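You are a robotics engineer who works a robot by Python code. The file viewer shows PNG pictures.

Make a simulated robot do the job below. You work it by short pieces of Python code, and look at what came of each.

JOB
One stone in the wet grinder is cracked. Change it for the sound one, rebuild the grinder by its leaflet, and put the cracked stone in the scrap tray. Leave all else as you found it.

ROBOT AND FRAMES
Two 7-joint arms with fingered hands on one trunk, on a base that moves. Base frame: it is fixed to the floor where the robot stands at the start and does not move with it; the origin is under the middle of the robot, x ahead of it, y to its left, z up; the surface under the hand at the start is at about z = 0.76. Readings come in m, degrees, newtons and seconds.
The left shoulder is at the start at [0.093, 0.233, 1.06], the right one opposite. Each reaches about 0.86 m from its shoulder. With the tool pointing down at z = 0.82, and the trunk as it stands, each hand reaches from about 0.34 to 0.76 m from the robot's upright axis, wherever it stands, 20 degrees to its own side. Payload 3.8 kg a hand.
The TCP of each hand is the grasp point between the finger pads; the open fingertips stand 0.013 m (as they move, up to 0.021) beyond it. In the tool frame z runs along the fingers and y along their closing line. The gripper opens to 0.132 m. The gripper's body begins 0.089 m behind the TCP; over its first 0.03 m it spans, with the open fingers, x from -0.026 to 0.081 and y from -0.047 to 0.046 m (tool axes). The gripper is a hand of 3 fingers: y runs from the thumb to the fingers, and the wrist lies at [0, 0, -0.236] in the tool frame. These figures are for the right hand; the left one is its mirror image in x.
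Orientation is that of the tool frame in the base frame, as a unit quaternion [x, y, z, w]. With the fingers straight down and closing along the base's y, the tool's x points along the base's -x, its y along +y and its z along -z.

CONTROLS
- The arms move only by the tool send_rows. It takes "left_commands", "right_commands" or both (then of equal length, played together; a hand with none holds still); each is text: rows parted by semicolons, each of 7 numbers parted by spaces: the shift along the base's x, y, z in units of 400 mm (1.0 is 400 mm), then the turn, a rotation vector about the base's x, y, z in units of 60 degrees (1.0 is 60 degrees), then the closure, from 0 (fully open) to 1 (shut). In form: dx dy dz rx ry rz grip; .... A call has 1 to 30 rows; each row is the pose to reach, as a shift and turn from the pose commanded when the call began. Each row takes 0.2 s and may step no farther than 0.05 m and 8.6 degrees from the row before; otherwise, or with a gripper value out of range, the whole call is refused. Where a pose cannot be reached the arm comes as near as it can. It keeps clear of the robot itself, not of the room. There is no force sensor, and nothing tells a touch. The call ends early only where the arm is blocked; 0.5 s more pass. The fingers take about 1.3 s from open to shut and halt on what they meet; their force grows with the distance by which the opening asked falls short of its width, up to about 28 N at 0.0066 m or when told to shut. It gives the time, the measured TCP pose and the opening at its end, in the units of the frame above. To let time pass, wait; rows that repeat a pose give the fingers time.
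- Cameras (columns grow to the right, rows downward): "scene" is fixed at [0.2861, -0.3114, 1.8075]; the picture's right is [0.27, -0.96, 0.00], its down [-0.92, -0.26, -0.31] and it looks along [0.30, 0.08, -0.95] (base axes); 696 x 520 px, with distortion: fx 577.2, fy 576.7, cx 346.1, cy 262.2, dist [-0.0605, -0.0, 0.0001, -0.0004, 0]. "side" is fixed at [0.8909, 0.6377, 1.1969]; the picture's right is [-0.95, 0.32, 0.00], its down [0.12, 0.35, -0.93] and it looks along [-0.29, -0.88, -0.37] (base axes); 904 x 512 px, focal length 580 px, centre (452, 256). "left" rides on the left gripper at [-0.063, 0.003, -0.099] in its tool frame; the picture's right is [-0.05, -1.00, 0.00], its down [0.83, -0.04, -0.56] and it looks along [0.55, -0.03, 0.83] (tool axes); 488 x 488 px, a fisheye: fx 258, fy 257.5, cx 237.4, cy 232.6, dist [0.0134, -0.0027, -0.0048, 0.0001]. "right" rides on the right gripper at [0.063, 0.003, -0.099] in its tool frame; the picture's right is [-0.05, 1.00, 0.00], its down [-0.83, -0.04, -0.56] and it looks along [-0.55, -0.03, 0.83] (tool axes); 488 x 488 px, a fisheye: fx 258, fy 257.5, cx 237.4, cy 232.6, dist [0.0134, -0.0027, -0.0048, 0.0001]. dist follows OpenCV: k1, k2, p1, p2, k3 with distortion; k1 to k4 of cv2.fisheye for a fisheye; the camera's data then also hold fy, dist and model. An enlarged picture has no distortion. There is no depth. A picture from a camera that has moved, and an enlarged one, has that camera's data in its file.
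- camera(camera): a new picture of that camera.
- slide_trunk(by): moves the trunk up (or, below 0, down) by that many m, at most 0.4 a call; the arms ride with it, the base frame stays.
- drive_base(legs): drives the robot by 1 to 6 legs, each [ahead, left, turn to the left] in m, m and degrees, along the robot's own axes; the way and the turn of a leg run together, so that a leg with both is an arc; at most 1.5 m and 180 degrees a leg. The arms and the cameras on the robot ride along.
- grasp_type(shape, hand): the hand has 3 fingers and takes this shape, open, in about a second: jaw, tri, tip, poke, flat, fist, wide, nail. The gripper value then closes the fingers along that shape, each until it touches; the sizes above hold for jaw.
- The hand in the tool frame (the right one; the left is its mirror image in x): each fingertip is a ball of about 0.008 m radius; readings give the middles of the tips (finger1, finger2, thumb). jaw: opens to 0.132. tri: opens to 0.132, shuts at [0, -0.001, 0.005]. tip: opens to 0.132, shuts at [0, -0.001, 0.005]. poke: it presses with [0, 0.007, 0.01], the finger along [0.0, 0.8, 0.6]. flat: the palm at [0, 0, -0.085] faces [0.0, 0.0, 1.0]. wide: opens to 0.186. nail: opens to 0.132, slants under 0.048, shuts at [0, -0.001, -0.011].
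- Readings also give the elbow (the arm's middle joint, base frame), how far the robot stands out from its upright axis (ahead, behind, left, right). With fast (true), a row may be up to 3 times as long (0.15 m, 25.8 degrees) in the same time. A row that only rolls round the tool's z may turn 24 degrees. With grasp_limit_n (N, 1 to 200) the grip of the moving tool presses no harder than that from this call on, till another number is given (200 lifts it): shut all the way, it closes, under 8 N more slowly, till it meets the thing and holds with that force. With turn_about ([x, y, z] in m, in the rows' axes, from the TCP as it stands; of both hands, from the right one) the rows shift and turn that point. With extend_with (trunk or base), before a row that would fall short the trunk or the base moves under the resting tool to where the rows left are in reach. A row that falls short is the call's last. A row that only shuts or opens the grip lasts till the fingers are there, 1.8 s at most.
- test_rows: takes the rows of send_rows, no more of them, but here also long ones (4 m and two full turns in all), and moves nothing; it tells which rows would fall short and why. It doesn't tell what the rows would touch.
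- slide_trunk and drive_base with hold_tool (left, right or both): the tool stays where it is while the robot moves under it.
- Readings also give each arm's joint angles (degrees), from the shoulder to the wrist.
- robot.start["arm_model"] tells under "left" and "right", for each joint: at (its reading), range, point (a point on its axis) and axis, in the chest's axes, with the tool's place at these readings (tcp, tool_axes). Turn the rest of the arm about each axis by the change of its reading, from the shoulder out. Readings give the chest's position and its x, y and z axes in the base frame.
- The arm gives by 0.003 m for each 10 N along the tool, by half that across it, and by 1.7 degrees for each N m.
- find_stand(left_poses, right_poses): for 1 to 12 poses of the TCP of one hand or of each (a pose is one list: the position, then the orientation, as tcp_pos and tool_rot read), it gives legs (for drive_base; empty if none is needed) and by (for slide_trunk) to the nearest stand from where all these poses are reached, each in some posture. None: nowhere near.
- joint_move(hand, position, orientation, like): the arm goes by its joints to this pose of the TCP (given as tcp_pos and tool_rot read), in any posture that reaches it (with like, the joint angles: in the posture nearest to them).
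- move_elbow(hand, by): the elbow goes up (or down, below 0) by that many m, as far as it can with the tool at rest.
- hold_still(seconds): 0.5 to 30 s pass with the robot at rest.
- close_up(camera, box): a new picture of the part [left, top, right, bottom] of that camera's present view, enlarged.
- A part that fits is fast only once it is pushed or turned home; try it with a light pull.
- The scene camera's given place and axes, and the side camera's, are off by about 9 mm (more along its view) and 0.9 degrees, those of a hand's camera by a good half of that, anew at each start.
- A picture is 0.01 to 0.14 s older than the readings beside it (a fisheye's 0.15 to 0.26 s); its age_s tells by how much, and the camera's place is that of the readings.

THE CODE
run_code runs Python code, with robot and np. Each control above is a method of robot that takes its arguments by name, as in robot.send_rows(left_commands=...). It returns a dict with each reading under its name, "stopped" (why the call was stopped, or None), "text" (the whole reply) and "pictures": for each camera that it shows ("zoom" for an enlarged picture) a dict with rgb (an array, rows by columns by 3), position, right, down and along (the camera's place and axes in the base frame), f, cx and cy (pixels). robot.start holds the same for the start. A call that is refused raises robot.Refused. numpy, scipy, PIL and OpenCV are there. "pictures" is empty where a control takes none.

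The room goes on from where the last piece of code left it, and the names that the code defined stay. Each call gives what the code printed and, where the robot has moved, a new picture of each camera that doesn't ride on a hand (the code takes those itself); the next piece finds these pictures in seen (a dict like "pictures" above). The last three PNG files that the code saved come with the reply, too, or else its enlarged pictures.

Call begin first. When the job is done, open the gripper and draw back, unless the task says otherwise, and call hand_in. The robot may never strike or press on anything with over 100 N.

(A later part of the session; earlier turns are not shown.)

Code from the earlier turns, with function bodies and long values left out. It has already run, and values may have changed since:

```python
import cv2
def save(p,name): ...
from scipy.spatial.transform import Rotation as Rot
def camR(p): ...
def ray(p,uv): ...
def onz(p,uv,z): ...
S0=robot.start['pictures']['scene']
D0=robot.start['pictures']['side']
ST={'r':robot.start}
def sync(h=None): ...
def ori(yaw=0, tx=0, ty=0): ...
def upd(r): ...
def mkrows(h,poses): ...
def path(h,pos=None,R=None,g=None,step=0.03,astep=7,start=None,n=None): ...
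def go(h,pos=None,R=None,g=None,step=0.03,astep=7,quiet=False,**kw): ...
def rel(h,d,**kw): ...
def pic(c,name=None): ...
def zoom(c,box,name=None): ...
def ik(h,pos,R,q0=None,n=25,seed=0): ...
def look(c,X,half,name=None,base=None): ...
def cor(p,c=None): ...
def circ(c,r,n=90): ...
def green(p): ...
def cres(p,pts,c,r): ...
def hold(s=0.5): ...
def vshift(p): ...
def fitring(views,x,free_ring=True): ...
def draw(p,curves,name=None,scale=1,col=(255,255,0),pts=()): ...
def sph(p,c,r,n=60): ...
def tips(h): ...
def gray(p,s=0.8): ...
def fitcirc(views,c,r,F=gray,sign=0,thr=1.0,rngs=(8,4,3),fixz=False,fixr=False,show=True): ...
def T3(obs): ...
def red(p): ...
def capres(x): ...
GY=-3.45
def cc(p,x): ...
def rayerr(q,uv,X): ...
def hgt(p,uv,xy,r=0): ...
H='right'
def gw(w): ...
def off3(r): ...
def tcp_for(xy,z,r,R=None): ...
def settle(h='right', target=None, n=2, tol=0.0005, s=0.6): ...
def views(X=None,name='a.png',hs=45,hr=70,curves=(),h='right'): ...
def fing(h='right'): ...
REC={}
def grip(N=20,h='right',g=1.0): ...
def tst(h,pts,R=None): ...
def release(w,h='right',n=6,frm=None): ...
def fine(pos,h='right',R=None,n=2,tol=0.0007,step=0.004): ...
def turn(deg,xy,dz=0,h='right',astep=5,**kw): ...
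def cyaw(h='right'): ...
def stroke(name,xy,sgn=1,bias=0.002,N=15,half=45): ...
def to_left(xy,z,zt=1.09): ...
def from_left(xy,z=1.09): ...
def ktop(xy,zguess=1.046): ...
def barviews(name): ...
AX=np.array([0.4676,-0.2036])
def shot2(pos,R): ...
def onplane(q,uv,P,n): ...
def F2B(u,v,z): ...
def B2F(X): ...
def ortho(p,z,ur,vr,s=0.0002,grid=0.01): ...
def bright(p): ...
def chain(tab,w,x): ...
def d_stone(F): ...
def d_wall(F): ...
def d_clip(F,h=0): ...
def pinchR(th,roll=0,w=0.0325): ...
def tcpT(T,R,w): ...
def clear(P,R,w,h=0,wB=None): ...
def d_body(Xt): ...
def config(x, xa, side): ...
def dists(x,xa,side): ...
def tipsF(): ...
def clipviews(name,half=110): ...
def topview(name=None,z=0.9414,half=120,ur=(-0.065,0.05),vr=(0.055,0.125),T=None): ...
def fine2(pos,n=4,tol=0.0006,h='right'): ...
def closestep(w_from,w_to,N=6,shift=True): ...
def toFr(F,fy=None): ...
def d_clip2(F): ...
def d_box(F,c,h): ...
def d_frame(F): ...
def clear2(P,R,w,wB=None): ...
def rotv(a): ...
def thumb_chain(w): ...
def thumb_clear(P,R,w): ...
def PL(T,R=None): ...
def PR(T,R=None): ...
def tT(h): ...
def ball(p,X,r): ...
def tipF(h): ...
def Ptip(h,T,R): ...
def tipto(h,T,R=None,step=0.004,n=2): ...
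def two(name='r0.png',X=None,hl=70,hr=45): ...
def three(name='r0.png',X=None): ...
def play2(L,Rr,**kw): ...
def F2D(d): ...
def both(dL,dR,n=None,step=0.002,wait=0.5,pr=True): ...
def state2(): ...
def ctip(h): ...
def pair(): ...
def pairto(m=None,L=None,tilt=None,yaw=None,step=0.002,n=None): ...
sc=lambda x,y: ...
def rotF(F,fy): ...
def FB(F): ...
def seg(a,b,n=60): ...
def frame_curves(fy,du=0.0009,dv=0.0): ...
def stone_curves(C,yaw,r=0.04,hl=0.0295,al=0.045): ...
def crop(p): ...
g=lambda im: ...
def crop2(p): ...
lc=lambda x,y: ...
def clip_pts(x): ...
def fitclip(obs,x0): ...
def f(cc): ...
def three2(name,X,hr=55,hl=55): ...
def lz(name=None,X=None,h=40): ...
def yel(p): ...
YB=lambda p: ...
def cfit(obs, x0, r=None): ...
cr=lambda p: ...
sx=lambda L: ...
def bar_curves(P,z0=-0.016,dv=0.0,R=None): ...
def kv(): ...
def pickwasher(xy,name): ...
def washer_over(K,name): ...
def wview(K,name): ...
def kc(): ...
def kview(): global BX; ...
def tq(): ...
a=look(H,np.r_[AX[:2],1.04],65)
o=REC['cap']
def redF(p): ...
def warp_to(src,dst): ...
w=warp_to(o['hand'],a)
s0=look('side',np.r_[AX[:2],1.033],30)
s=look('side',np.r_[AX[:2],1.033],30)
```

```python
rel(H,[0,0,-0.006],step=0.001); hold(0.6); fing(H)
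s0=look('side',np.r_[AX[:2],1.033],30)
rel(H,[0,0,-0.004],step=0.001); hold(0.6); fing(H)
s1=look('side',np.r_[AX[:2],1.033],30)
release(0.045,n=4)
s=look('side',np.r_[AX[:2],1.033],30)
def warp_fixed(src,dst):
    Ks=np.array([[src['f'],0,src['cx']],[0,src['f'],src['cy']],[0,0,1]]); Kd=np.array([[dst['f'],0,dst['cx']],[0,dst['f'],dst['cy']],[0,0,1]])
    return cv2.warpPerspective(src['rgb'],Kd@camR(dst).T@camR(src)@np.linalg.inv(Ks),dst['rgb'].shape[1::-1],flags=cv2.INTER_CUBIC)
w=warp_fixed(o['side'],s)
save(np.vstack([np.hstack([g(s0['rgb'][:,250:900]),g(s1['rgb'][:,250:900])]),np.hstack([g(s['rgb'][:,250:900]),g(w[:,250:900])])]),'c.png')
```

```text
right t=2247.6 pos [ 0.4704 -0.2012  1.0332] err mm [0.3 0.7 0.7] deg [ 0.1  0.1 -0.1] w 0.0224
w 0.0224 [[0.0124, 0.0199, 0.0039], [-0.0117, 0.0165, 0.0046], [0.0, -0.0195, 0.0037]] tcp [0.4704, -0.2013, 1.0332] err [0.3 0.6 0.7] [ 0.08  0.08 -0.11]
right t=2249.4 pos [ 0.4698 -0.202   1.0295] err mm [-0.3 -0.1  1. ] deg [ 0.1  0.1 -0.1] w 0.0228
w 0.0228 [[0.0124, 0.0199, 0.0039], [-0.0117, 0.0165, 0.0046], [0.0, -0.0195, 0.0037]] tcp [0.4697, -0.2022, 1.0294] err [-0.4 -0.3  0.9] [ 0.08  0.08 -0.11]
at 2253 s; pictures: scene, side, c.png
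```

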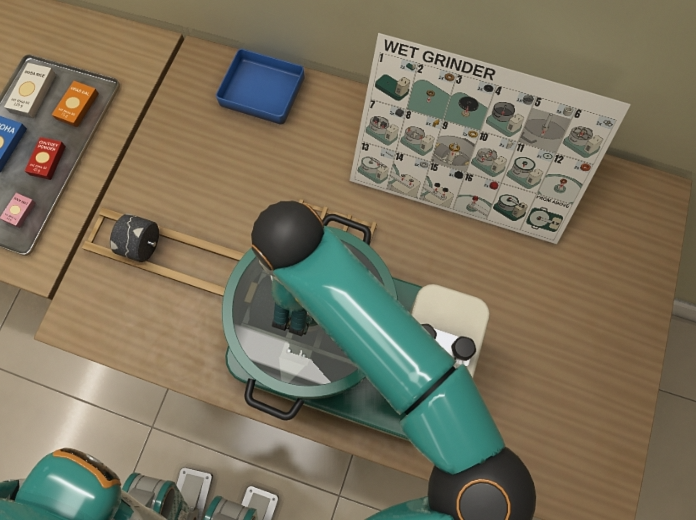

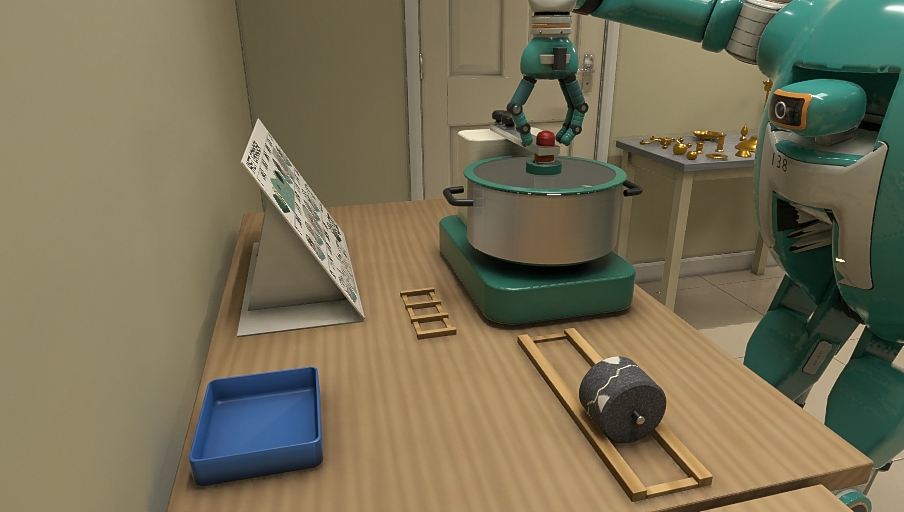

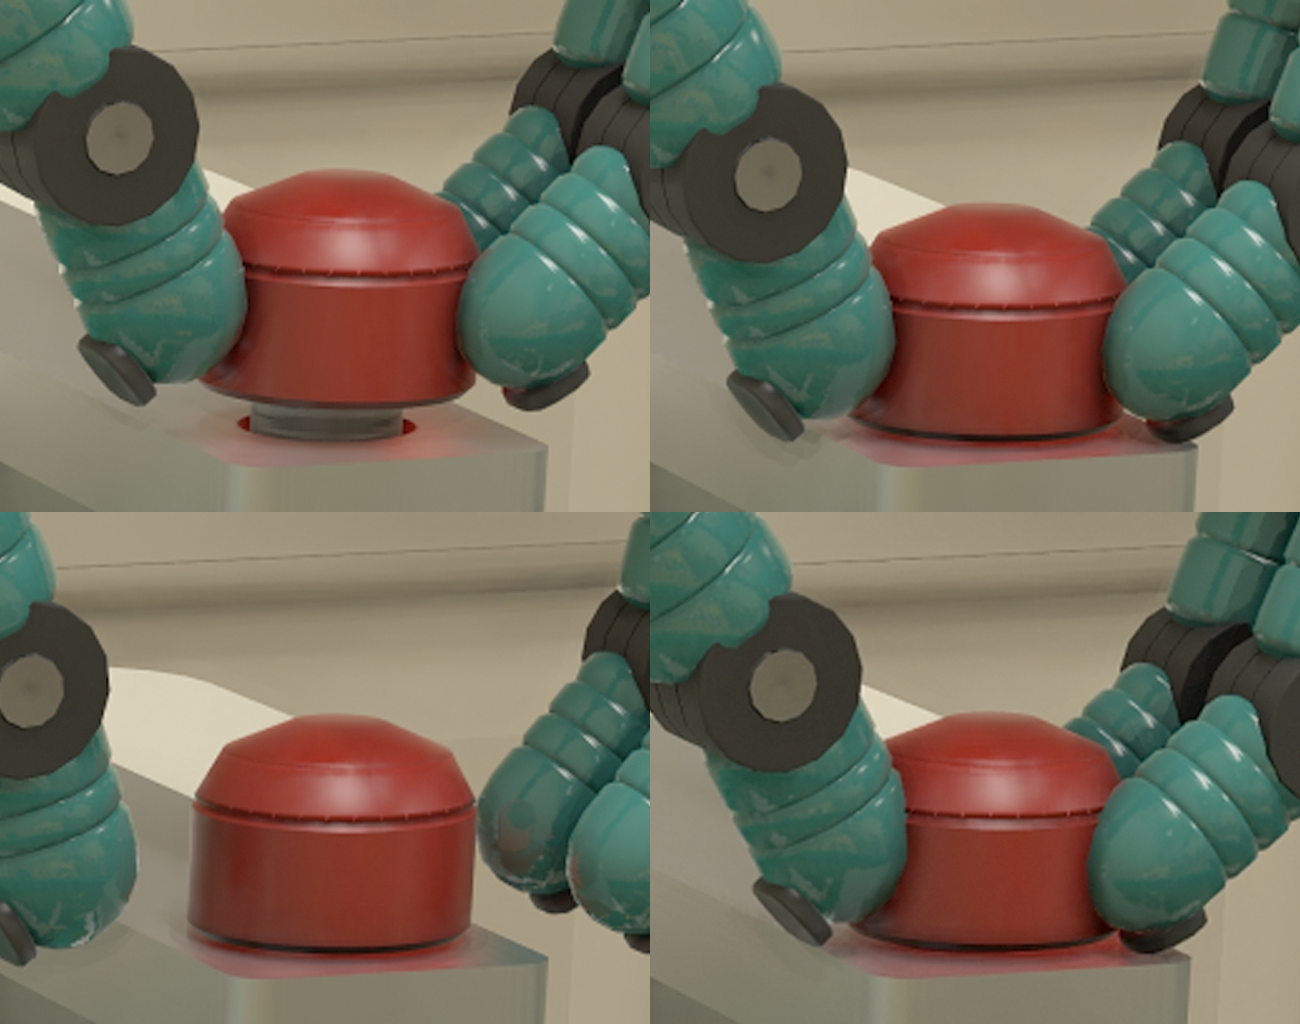

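```python
go(H,[0.4676,-0.2036,1.065],step=0.01,quiet=True)
go(H,g=1.0,quiet=True,grasp_limit_n=20); hold(0.6); fing(H)
go(H,[0.4676,-0.2036,1.055],step=0.003,quiet=True); hold(0.5); fing(H)
s0=look('side',np.r_[AX[:2],1.033],30)
for z in (1.052,1.049,1.047):
    go(H,[0.4676,-0.2036,z],step=0.001,quiet=True); hold(0.5); fing(H)
s1=look('side',np.r_[AX[:2],1.033],30)
go(H,[0.4676,-0.2036,1.07],step=0.005,quiet=True); hold(0.5)
s2=look('side',np.r_[AX[:2],1.033],30)
save(np.vstack([np.hstack([g(s0['rgb'][:,250:900]),g(s1['rgb'][:,250:900])]),np.hstack([g(s2['rgb'][:,250:900]),g(w[:,250:900])])]),'c.png')
```

```text
w 0.0 [[0.012, 0.0043, 0.0049], [-0.0122, 0.0025, 0.0049], [-0.0004, -0.0014, 0.0028]] tcp [0.468, -0.2047, 1.0661] err [ 0.4 -1.1  1.1] [ 0.08  0.08 -0.11]
w 0.0 [[0.0126, 0.0029, 0.0026], [-0.0118, 0.002, 0.0044], [-0.0001, -0.0019, 0.0021]] tcp [0.4678, -0.2052, 1.0568] err [ 0.2 -1.6  1.8] [ 0.08  0.08 -0.2 ]
w 0.0 [[0.0126, 0.0029, 0.0026], [-0.0118, 0.002, 0.0044], [-0.0001, -0.0019, 0.0021]] tcp [0.4678, -0.2052, 1.053] err [ 0.2 -1.6  1. ] [ 0.08  0.08 -0.11]
w 0.0 [[0.0126, 0.0029, 0.0026], [-0.0118, 0.002, 0.0044], [-0.0001, -0.0019, 0.0021]] tcp [0.4672, -0.2039, 1.0511] err [-0.4 -0.3  2.1] [ 0.08  0.08 -0.11]
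w 0.0 [[0.0126, 0.0029, 0.0026], [-0.0118, 0.002, 0.0044], [-0.0001, -0.0019, 0.0021]] tcp [0.4665, -0.2045, 1.0498] err [-1.1 -0.9  2.8] [ 0.08  0.08 -0.11]
at 2269 s; pictures: scene, side, c.png
```

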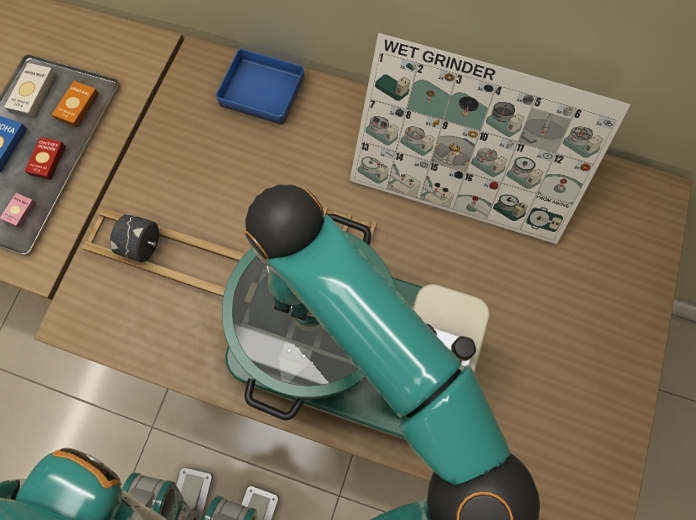

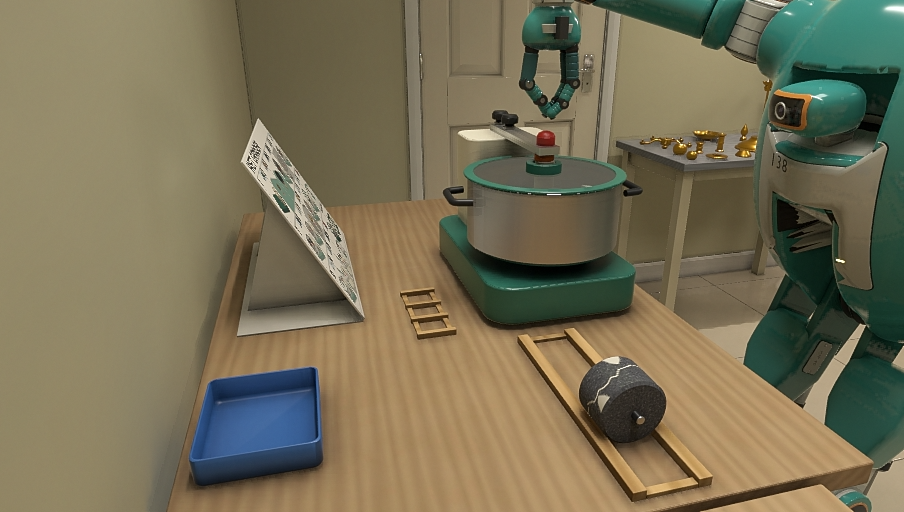

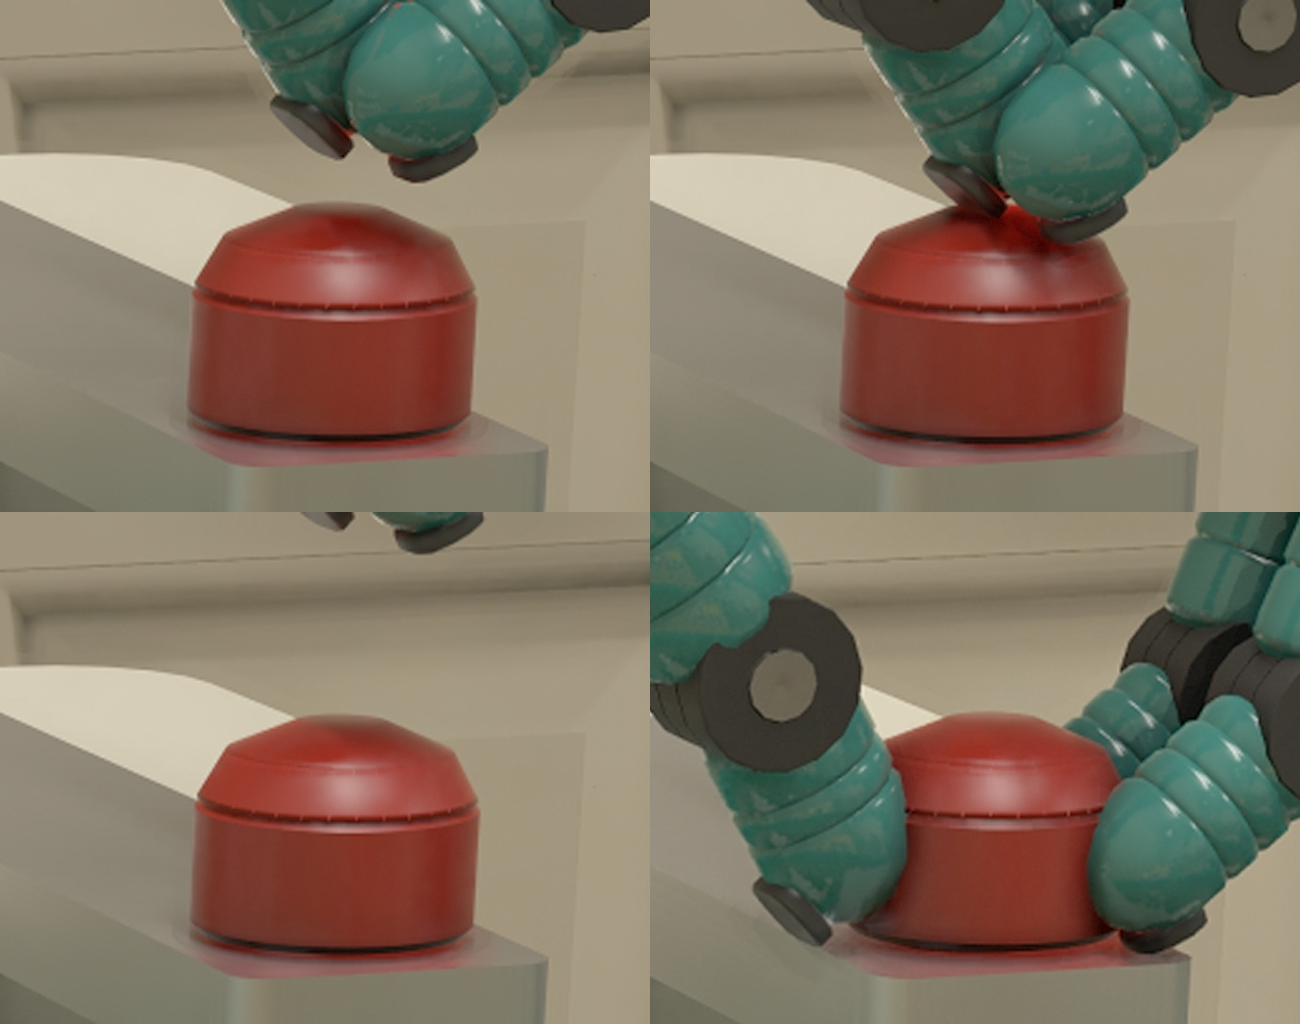

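```python
go(H,[0.4676,-0.2036,1.12],g=0.0,quiet=True)
go(H,[0.36,-0.48,1.12],quiet=True)
go(H,[0.33,-0.52,1.10],ori(0),quiet=True); hold(0.6)
sd=pic('side'); sc=pic('scene')
def crop(im,b,k): return cv2.resize(im[b[1]:b[3],b[0]:b[2]],None,fx=k,fy=k,interpolation=cv2.INTER_CUBIC)
def rgbof(p): return p['rgb'] if isinstance(p,dict) else p
save(np.hstack([crop(rgbof(D0),[430,95,660,335],3),crop(sd['rgb'],[430,95,660,335],3)]),'b.png')
save(np.hstack([crop(rgbof(S0),[205,190,505,455],2.4),crop(sc['rgb'],[205,190,505,455],2.4)]),'c.png')
```

```text
at 2278 s; pictures: scene, side, b.png, c.png
```

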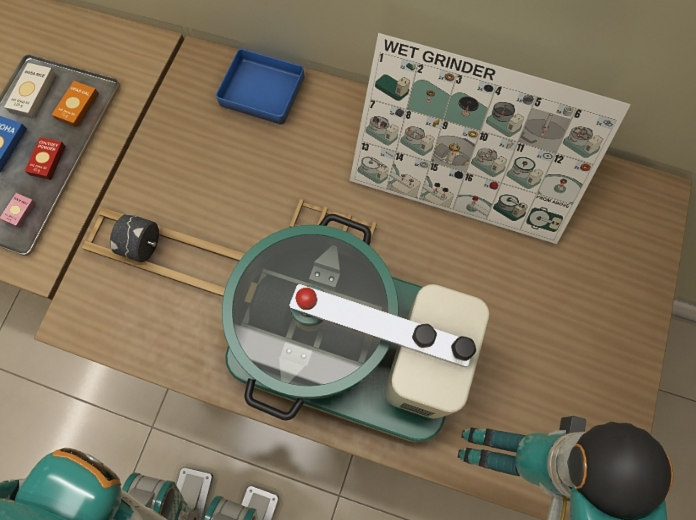

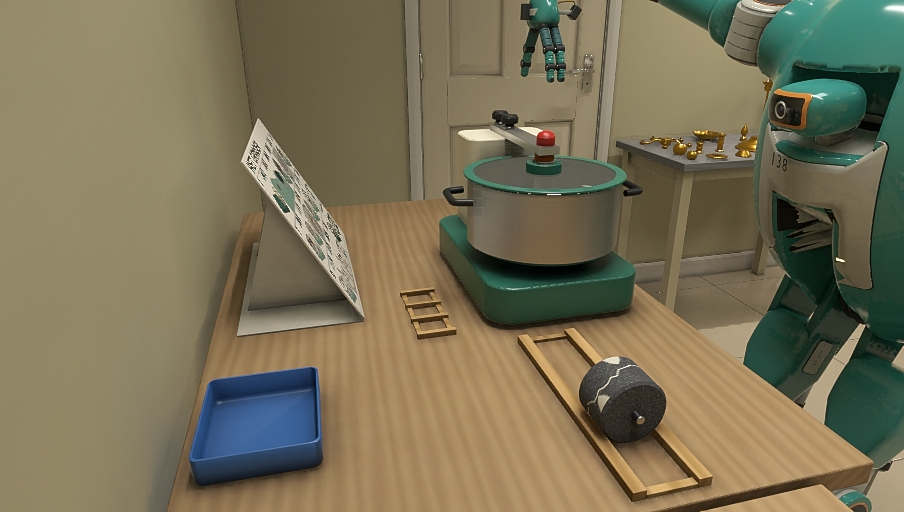

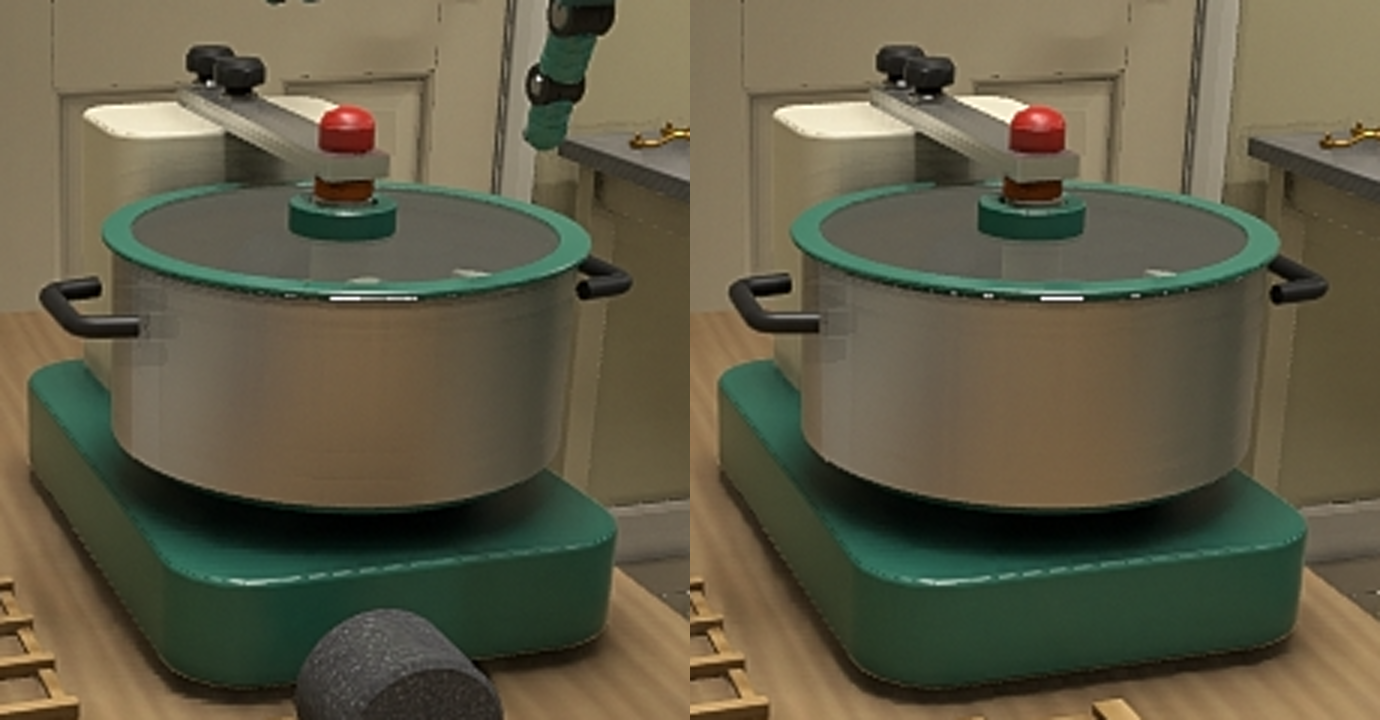

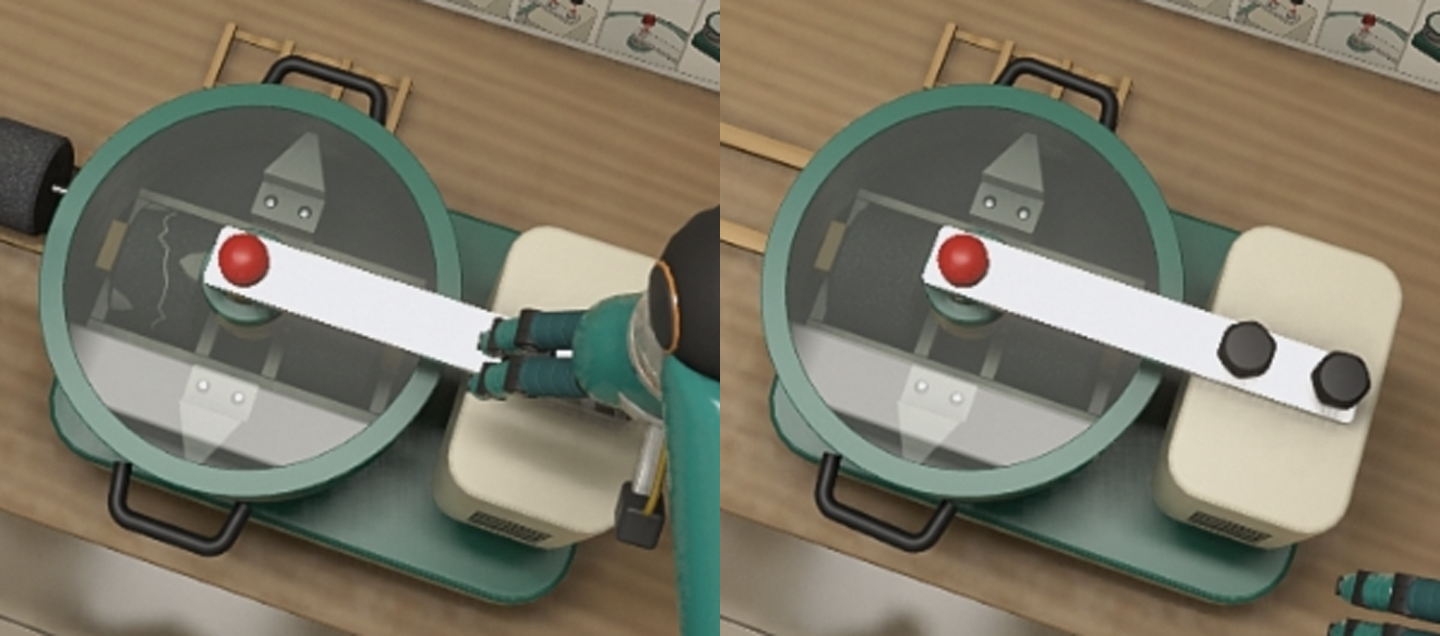

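```python
t1=zoom('scene',[205,38,325,128],'a.png'); t2=zoom('side',[150,355,390,491],'b.png')
print(ST['r']['text'][:1500])
Rl=ori(GY+90)
for pose in [([0.945,0.058,0.812],Rl),([0.945,0.058,0.90],Rl)]:
    r=robot.find_stand(left_poses=[list(pose[0])+list(pose[1].as_quat())]); print(r['text'])
r=robot.find_stand(left_poses=[[0.945,0.058,0.812]+list(Rl.as_quat()),[0.945,0.058,0.9]+list(Rl.as_quat())]); print(r['text'])
```

```text
time: 2278.4
left_tcp_pos: [0.3305, 0.4594, 1.1003]
left_tool_rot: [0.0, 1.0, 0.0, 0.0]
left_gripper_width: 0.1312
left_shape: jaw
left_fingertips: [[-0.0125, 0.0745, 0.005], [0.0126, 0.0741, 0.005], [0.0003, -0.0749, 0.0034]]
left_joint angles: [48.2, 119.3, -27.6, 110.0, -61.4, 90.9, -71.4]
left_elbow: [0.0415, 0.5268, 1.3215]
right_tcp_pos: [0.3305, -0.5223, 1.1001]
right_tool_rot: [-0.001, 1.0, -0.001, 0.002]
right_gripper_width: 0.1312
right_shape: jaw
right_fingertips: [[0.0125, 0.0731, 0.004], [-0.0118, 0.0729, 0.0053], [0.0006, -0.0746, 0.0045]]
right_joint angles: [96.5, 116.8, -74.6, 102.8, -69.9, 97.8, 99.7]
right_elbow: [0.0332, -0.5441, 1.2852]
trunk travel left (down, up): [-0.465, 0.017]
robot x, y, heading: [0.0016, -0.0025, 0.2]
stands out: [0.418, 0.28, 0.603, 0.609]
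chest position: [-0.0032, 0.0003, 1.1695]
chest axes: [[0.9796, 0.0, -0.2009], [0.0, 1.0, 0.0], [0.2009, 0.0, 0.9796]]
legs: [[0.15, 0.0, 0.0], [0.0, 0.0, -60.0]]
by: -0.1
legs: [[0.15, 0.0, 0.0], [0.0, 0.0, -60.0]]
by: -0.1
legs: [[0.15, 0.0, 0.0], [0.0, 0.0, -60.0]]
by: -0.1
at 2278 s; pictures: scene, side, a.png, b.png
```

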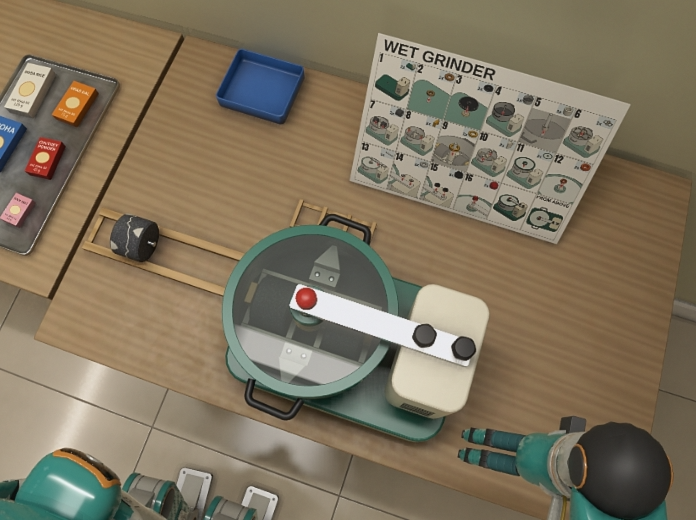

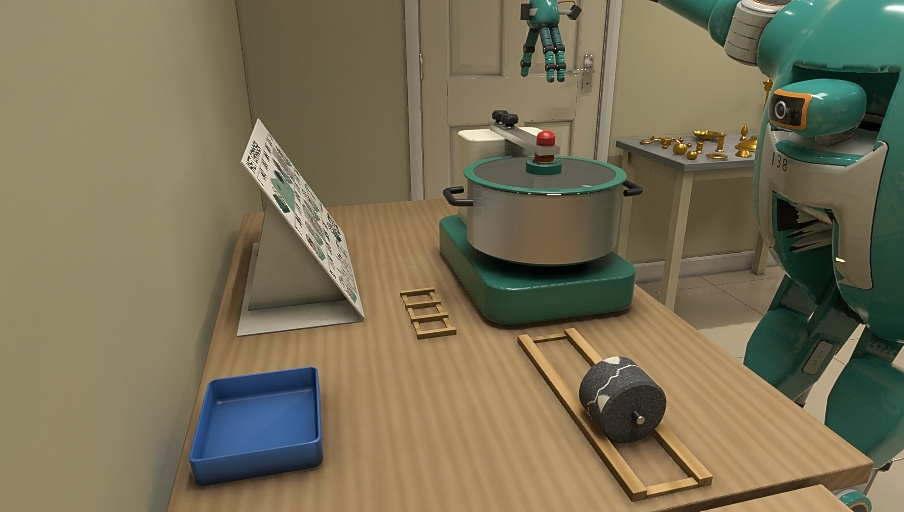

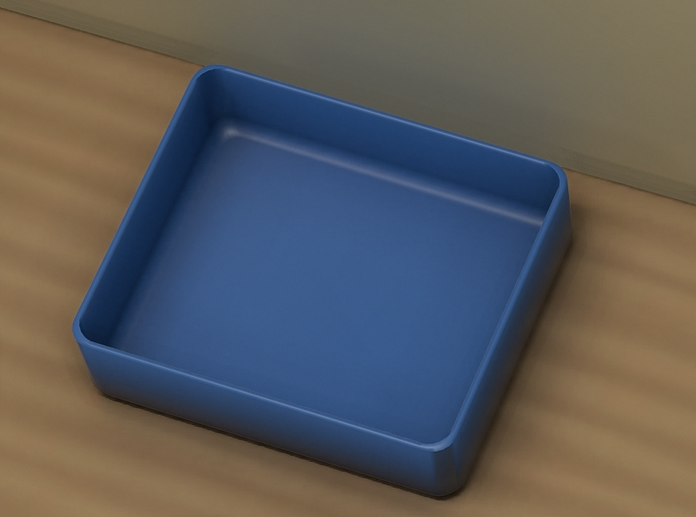

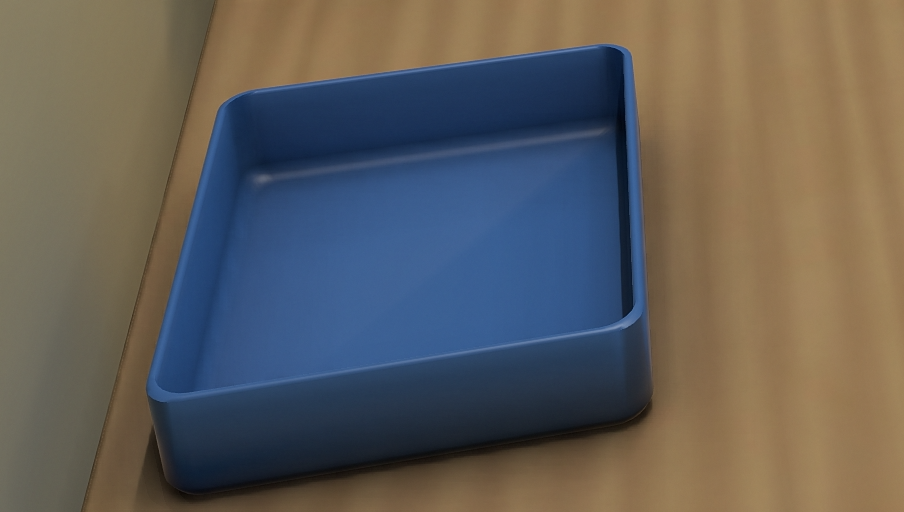

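```python
def tri2(p1,uv1,p2,uv2):
    A=np.zeros((3,3)); b=np.zeros(3)
    for p,uv in((cor(p1),uv1),(cor(p2),uv2)):
        d=ray(p,np.array(uv,float)); d/=np.linalg.norm(d); M=np.eye(3)-np.outer(d,d); A+=M; b+=M@np.array(p['position'])
    return np.linalg.solve(A,b)
TR=np.array([tri2(t1,a,t2,b) for a,b in [((205,60),(142,402)),((574,168),(224,96)),((444,456),(630,41)),((68,338),(645,319))]])
print(TR, TR.mean(0))
print('wall/table edge',onz(cor(t2),np.array([[213,0],[83,510]],float),0.7585))
print(robot.start['arm_model']['left'])
```

```text
[[ 1.0051  0.1211  0.7927]
 [ 0.9947 -0.0264  0.7921]
 [ 0.8658 -0.0162  0.793 ]
 [ 0.8762  0.1305  0.794 ]] [0.9355 0.0522 0.793 ]
wall/table edge [[ 1.0099 -0.1513  0.7585]
 [ 1.0246  0.1173  0.7585]]
{'at': [131.43, 48.29, -57.1, 91.32, -70.58, 113.78, -10.52], 'range': [[-66.0, 170.0], [-23.0, 147.0], [-147.0, 147.0], [2.0, 144.0], [-164.0, 164.0], [-115.0, 115.0], [-172.0, 172.0]], 'point': [[0.02, 0.1739, 0.0], [0.0353, 0.2329, 0.0324], [0.0974, 0.2644, 0.0995], [0.2413, 0.3116, 0.2694], [0.2556, 0.235, 0.3317], [0.2457, 0.053, 0.4196], [0.2724, 0.053, 0.3715]], 'axis': [[0.0, -0.9553, -0.2955], [-0.6617, -0.2216, 0.7163], [-0.642, -0.326, -0.6939], [0.766, -0.3131, -0.5615], [0.0489, 0.8993, -0.4346], [0.8592, 0.184, 0.4774], [-0.4858, 0.0006, 0.8741]], 'slides': [False, False, False, False, False, False, False], 'tcp': [0.3605, 0.0529, 0.213], 'tool_axes': [[-0.8741, -0.0014, -0.4858], [-0.001, 1.0, -0.0012], [0.4858, -0.0006, -0.8741]]}
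at 2278 s; pictures: none, as the robot has not moved
```

```python
q=cor(sd)
def ony(q,uv,y):
    d=ray(q,np.array(uv,float)); o=np.array(q['position']); return o+d*(y-o[1])/d[1]
for uv in [(757,40),(755,190),(765,240),(790,280),(745,372),(760,330),(800,410)]:
    print(uv,[ony(q,uv,y).round(3) for y in (0.1,0,-0.1)])
print(robot.start['text'][:1800] if 'text' in robot.start else robot.start.keys())
save(g(zoom('side',[604,150,904,512])['rgb']),'a.png'); pl=pic('left'); pr=pic('right'); save(np.hstack([g(pl['rgb']),g(pr['rgb'])]),'b.png')
save(np.hstack([rgbof(D0)]),'c.png')
```

```text
(757, 40) [array([0.373, 0.1  , 1.175]), array([0.277, 0.   , 1.172]), array([ 0.18, -0.1 ,  1.17])]
(755, 190) [array([0.337, 0.1  , 1.004]), array([0.233, 0.   , 0.97 ]), array([ 0.13 , -0.1  ,  0.936])]
(765, 240) [array([0.305, 0.1  , 0.936]), array([0.196, 0.   , 0.889]), array([ 0.087, -0.1  ,  0.843])]
(790, 280) [array([0.249, 0.1  , 0.873]), array([0.129, 0.   , 0.814]), array([ 0.009, -0.1  ,  0.756])]
(745, 372) [array([0.293, 0.1  , 0.739]), array([0.182, 0.   , 0.655]), array([ 0.07 , -0.1  ,  0.571])]
(760, 330) [array([0.282, 0.1  , 0.803]), array([0.169, 0.   , 0.732]), array([ 0.055, -0.1  ,  0.66 ])]
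(800, 410) [array([0.17 , 0.1  , 0.646]), array([0.036, 0.   , 0.546]), array([-0.099, -0.1  ,  0.445])]
time: 0.0
left_tcp_pos: [0.4657, 0.0523, 1.06]
left_tool_rot: [-0.001, 1.0, 0.0, 0.001]
left_gripper_width: 0.1316
left_shape: jaw
left_fingertips: [[-0.012, 0.0745, 0.0045], [0.0118, 0.0737, 0.0052], [0.0001, -0.075, 0.0044]]
left_joint angles: [131.4, 48.3, -57.1, 91.3, -70.6, 113.8, -10.5]
left_elbow: [0.3899, 0.3118, 1.1655]
right_tcp_pos: [0.4344, -0.4263, 1.0885]
right_tool_rot: [0.0, 1.0, 0.0, 0.0]
right_gripper_width: 0.1316
right_shape: jaw
right_fingertips: [[0.0119, 0.0738, 0.0048], [-0.0124, 0.0748, 0.0046], [-0.0001, -0.0747, 0.0036]]
right_joint angles: [8.4, 124.0, 44.0, 84.0, 120.2, -109.8, -69.6]
right_elbow: [0.1682, -0.4976, 1.2106]
trunk travel left (down, up): [-0.35, 0.132]
robot x, y, heading: [0.0016, -0.0025, 0.2]
stands out: [0.552, 0.28, 0.383, 0.572]
chest position: [0.0455, -0.0004, 1.0495]
chest axes: [[0.874, 0.0, -0.4859], [0.0, 1.0, 0.0], [0.4859, 0.0, 0.874]]
at 2278 s; pictures: a.png, b.png, c.png
```

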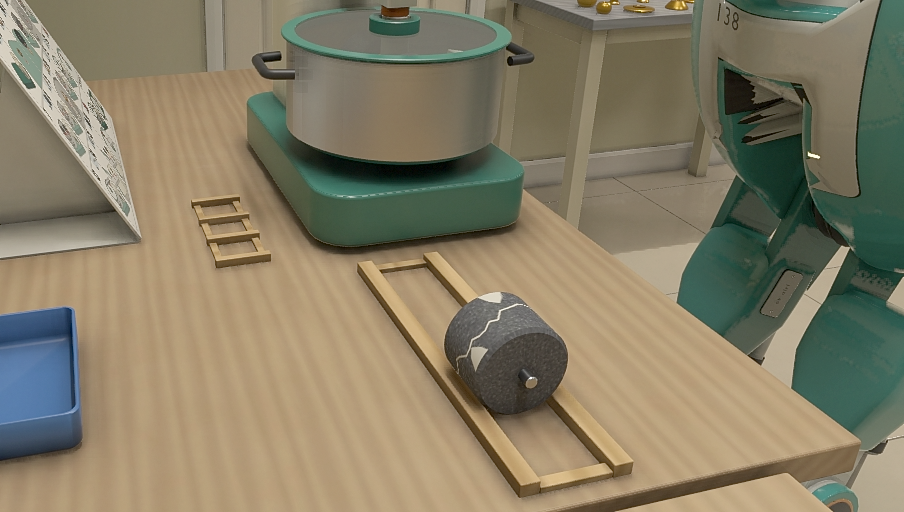

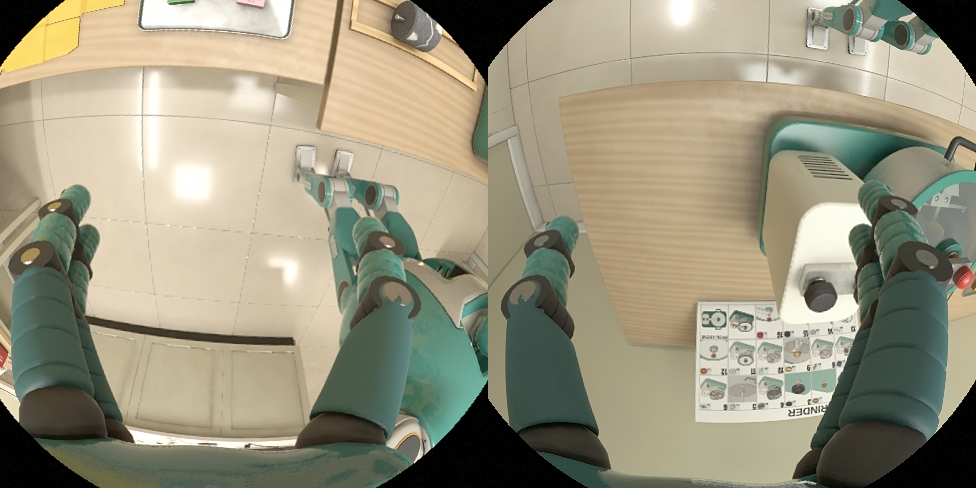

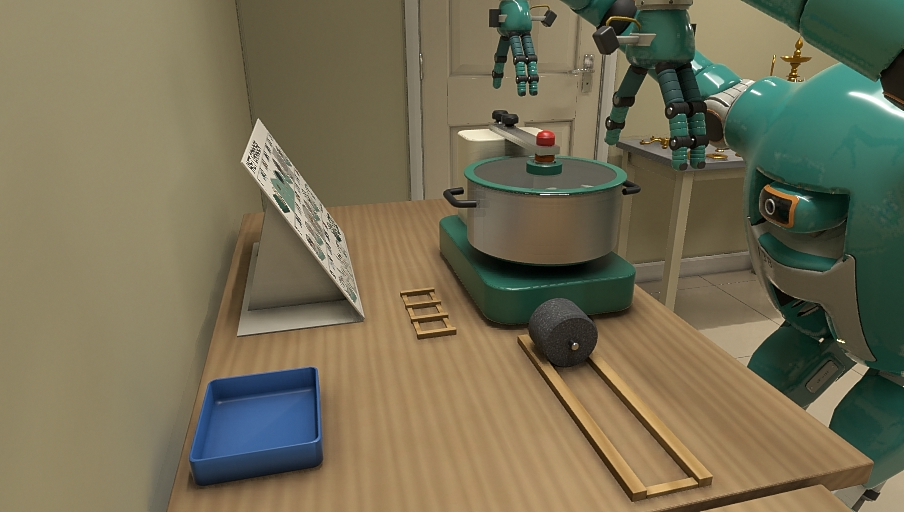

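```python
print('brass table legs',onz(cor(sd),np.array([[667,308],[757,273],[622,262]],float),0.0).round(2))
print('cabinet foot',onz(pl,np.array([[88,320],[200,335],[295,341]],float),0.0).round(2))
print('feet',onz(pl,np.array([[306,147],[345,152]],float),0.02).round(2), onz(cor(sc),np.array([[210,474],[278,494],[182,467]],float),0.02).round(2))
Rp=ori(GY-90,0,-30); Rt=ori(-4.3,0,-30)
C=np.array([0.5455,0.1722,0.7985])
for m,q_,e in ik('left',C+[0,0,0.006],Rp,q0=np.array(ST['r']['left_joint angles']),n=10): print(round(m),q_.round(),e)
for tl in (30,35,40,45):
    R=ori(-4.3,0,-tl)
    print(tl,robot.find_stand(left_poses=[[0.925,0.052,0.806]+list(R.as_quat()),[0.90,0.052,0.88]+list(R.as_quat())])['text'].replace('\n',' '))
```

```text
brass table legs [[-0.75 -1.32  0.  ]
 [-1.44 -1.51  0.  ]
 [-0.87 -1.86  0.  ]]
cabinet foot [[-1.42  1.7   0.  ]
 [-1.44  0.67  0.  ]
 [-1.51 -0.14  0.  ]]
feet [[ 0.11  0.12  0.02]
 [ 0.11 -0.08  0.02]] [[ 0.11  0.06  0.02]
 [ 0.11 -0.15  0.02]
 [ 0.1   0.15  0.02]]
32 [ 55.  40. -32.  69.  81. -83.  20.] [0.2706 0.3898 1.0065]
13 [ 95. -10. 115.  70. -61. -96. -49.] [0.3281 0.1138 1.0984]
12 [  62.   47.  -49.   69.  -85.   73. -160.] [0.2813 0.4103 1.0468]
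9 [ 83. -13.  92.  70. 136. 106. 138.] [0.3106 0.1186 1.0471]
7 [ 104.   46. -134.   69.   -4.   42.  165.] [0.3418 0.3513 1.2124]
30 legs: [[0.15, 0.0, 0.0], [0.0, 0.0, -30.0]] by: -0.1
35 legs: [[0.15, 0.0, 0.0], [0.0, 0.0, -30.0]] by: -0.1
40 legs: [[0.15, 0.0, 0.0], [0.0, 0.0, -15.0]] by: -0.2
45 legs: [[0.15, 0.0, 0.0], [0.0, 0.0, -15.0]] by: -0.1
at 2278 s; pictures: scene, side
```

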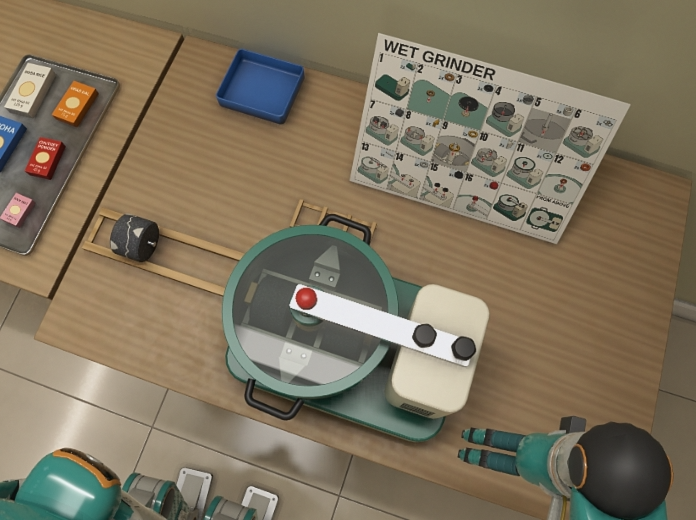

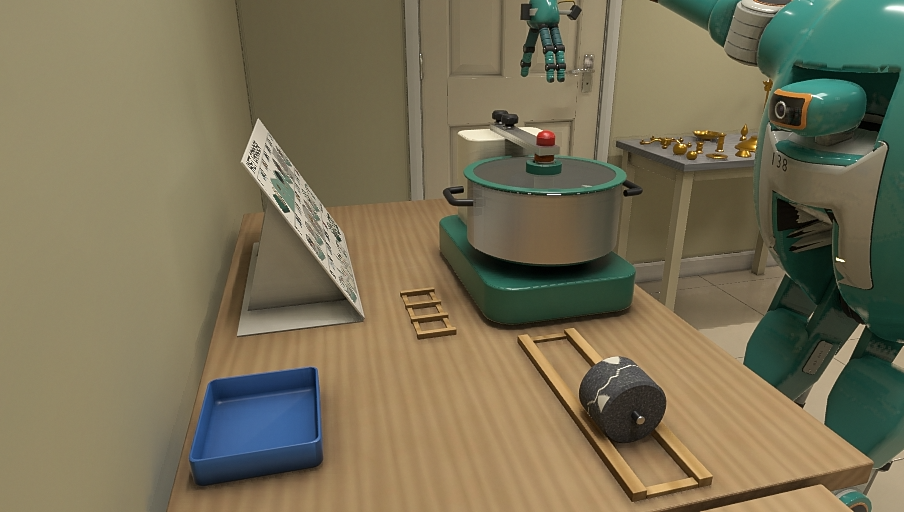

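```python
go(H,[0.25,-0.52,1.16],quiet=True); go('left',[0.33,0.46,1.18],quiet=True)
upd(robot.slide_trunk(by=-0.12)); sync('left'); sync('right')
print(ST['r']['text'][:1500])
def turned(p,R,th,fw=0):
    Rz=Rot.from_euler('z',-th,degrees=True); return Rz.apply(np.array(p)-[fw,0,0]),Rz*R
q0=np.array(ST['r']['left_joint angles'])
for th in (-35,-50,-60):
  for tl in (30,40):
    p,R=turned([0.925,0.052,0.806],ori(-4.3,0,-tl),th)
    print(th,tl,[(round(m),q_.round().tolist()) for m,q_,e in ik('left',p,R,q0=q0,n=5)][:3])
```

```text
time: 2282.6
left_tcp_pos: [0.3296, 0.4611, 1.0617]
left_tool_rot: [-0.001, 1.0, 0.001, 0.003]
left_gripper_width: 0.1312
left_shape: jaw
left_fingertips: [[-0.0125, 0.0745, 0.005], [0.0126, 0.0741, 0.005], [0.0003, -0.0749, 0.0034]]
left_joint angles: [76.1, 137.0, -31.5, 106.7, -49.9, 99.6, -78.6]
left_elbow: [0.04, 0.4975, 1.2246]
right_tcp_pos: [0.2493, -0.5204, 1.0421]
right_tool_rot: [0.0, 1.0, -0.002, 0.004]
right_gripper_width: 0.1312
right_shape: jaw
right_fingertips: [[0.0111, 0.0748, 0.0048], [-0.0118, 0.0729, 0.0053], [0.0006, -0.0746, 0.0045]]
right_joint angles: [98.9, 146.9, -55.7, 111.2, -55.9, 103.0, 89.2]
right_elbow: [-0.0361, -0.4926, 1.1879]
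trunk travel left (down, up): [-0.345, 0.137]
robot x, y, heading: [0.0016, -0.0025, 0.2]
stands out: [0.417, 0.28, 0.568, 0.607]
chest position: [0.0467, -0.0004, 1.0444]
chest axes: [[0.8705, 0.0, -0.4922], [0.0, 1.0, 0.0], [0.4922, 0.0, 0.8705]]
-35 30 [(39, [106.0, 31.0, 90.0, 41.0, 119.0, 65.0, -108.0]), (38, [96.0, 69.0, -64.0, 40.0, 76.0, -60.0, 119.0]), (38, [97.0, 69.0, -67.0, 40.0, -102.0, 59.0, -61.0])]
-35 40 [(45, [86.0, 75.0, -56.0, 58.0, -119.0, 54.0, -46.0]), (42, [109.0, 22.0, 100.0, 58.0, 122.0, 55.0, -123.0]), (41, [73.0, 46.0, 16.0, 57.0, 13.0, -74.0, 104.0])]
-50 30 [(55, [58.0, 92.0, -34.0, 58.0, -101.0, 58.0, -56.0]), (47, [83.0, 97.0, -74.0, 59.0, 93.0, -49.0, 125.0]), (34, [52.0, 68.0, 19.0, 58.0, 37.0, -81.0, 110.0])]
-50 40 [(48, [50.0, 99.0, -39.0, 71.0, -108.0, 44.0, -38.0]), (41, [41.0, 65.0, 25.0, 70.0, 33.0, -74.0, 116.0]), (29, [60.0, 101.0, -52.0, 71.0, 74.0, -41.0, 143.0])]
-60 30 [(45, [-9.0, 102.0, 12.0, 60.0, 97.0, -47.0, 123.0]), (35, [74.0, 112.0, -85.0, 64.0, -68.0, 38.0, -60.0]), (35, [79.0, 112.0, -90.0, 64.0, 111.0, -38.0, 120.0])]
-60 40 [(33, [36.0, 54.0, 57.0, 75.0, 18.0, -82.0, 98.0]), (31, [75.0, 116.0, -90.0, 76.0, -92.0, 25.0, -35.0]), (31, [-23.0, 96.0, 30.0, 72.0, 73.0, -41.0, 141.0])]
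at 2283 s; pictures: scene, side
```

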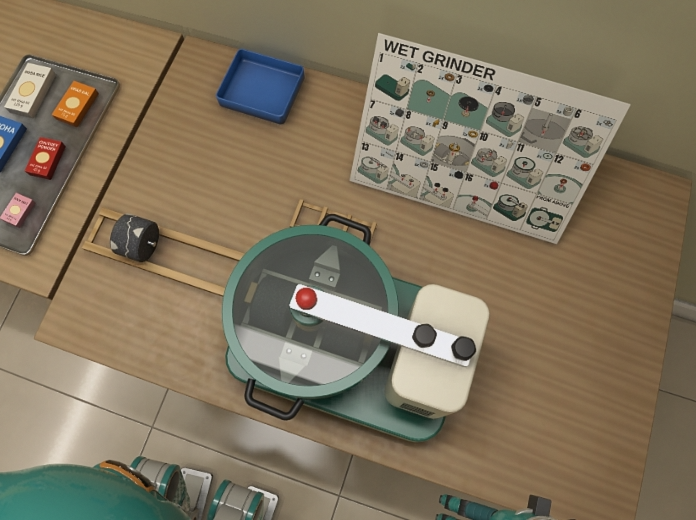

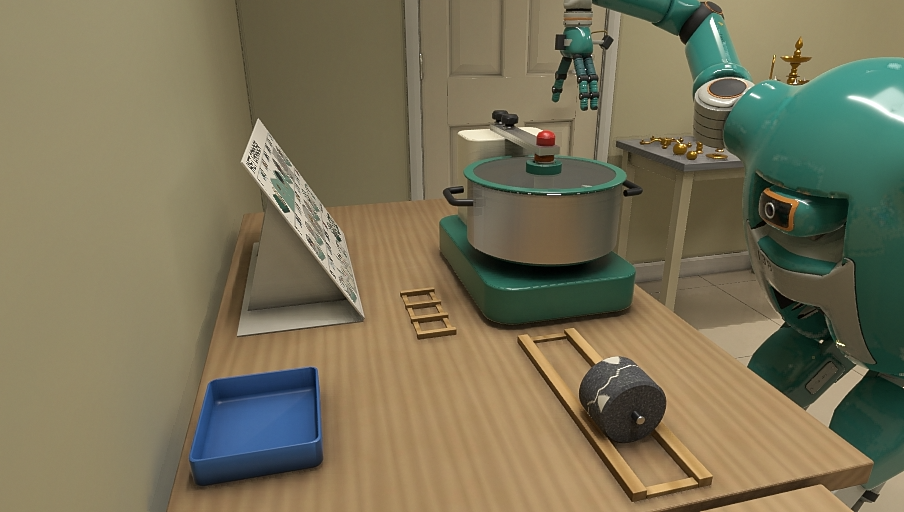

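```python
L='left'
go(L,[0.50,0.32,1.00],g=gw(0.10),quiet=True)
zt=Rp.apply([0,0,1]); PK=np.array([0.5462,0.1745,0.8045]); print(zt)
P1=PK+[0,0.03,0.10]
rows=path(L,P1,Rp,None,0.03,7)+[(PK+[0,0.015,0.05],Rp,gw(0.1)),(PK,Rp,gw(0.1))]
print(len(rows), robot.test_rows(left_commands=mkrows(L,rows))['text'][:600])
```

```text
[-0.0301 -0.4991 -0.866 ]
16 every row is in reach
left fingertips at the last pose, as now bent (base frame): [[0.605, 0.158, 0.805], [0.606, 0.179, 0.793], [0.489, 0.176, 0.8]]
at 2285 s; pictures: scene, side
```

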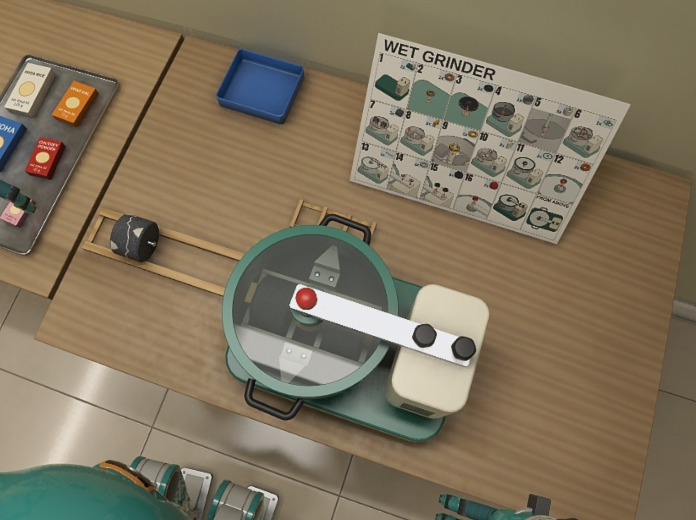

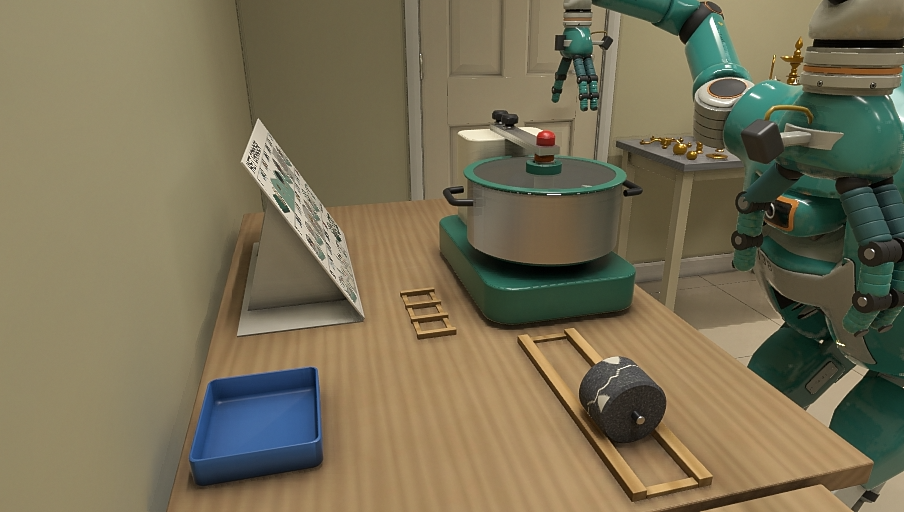

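```python
go(L,P1,Rp,quiet=False); go(L,PK+[0,0.015,0.05],step=0.015)
s0=look('side',C,90)
go(L,PK,step=0.008); hold(0.6); print(ST['r']['left_joint angles'],tips(L))
s=look('side',C,90); a=pic('left')
save(np.hstack([g(a['rgb']),g(s['rgb'][:488])]),'c.png')
```

```text
left t=2288.1 pos [0.548  0.2047 0.9004] err mm [ 1.8  0.2 -4.1] deg [ 0.2  0.1 -0.1] w 0.0983
left t=2289.2 pos [0.5481 0.1899 0.854 ] err mm [ 1.9  0.4 -0.5] deg [0.3 0.2 0. ] w 0.0983
left t=2291.1 pos [0.5481 0.1747 0.8016] err mm [ 1.9  0.2 -2.9] deg [0.2 0.1 0.1] w 0.0983
[-55.2, 147.0, 69.2, 82.3, -38.9, 54.3, -165.1] [[0.606  0.1581 0.8043]
 [0.6063 0.1795 0.7913]
 [0.4897 0.1759 0.7985]]
at 2292 s; pictures: scene, side, c.png
```

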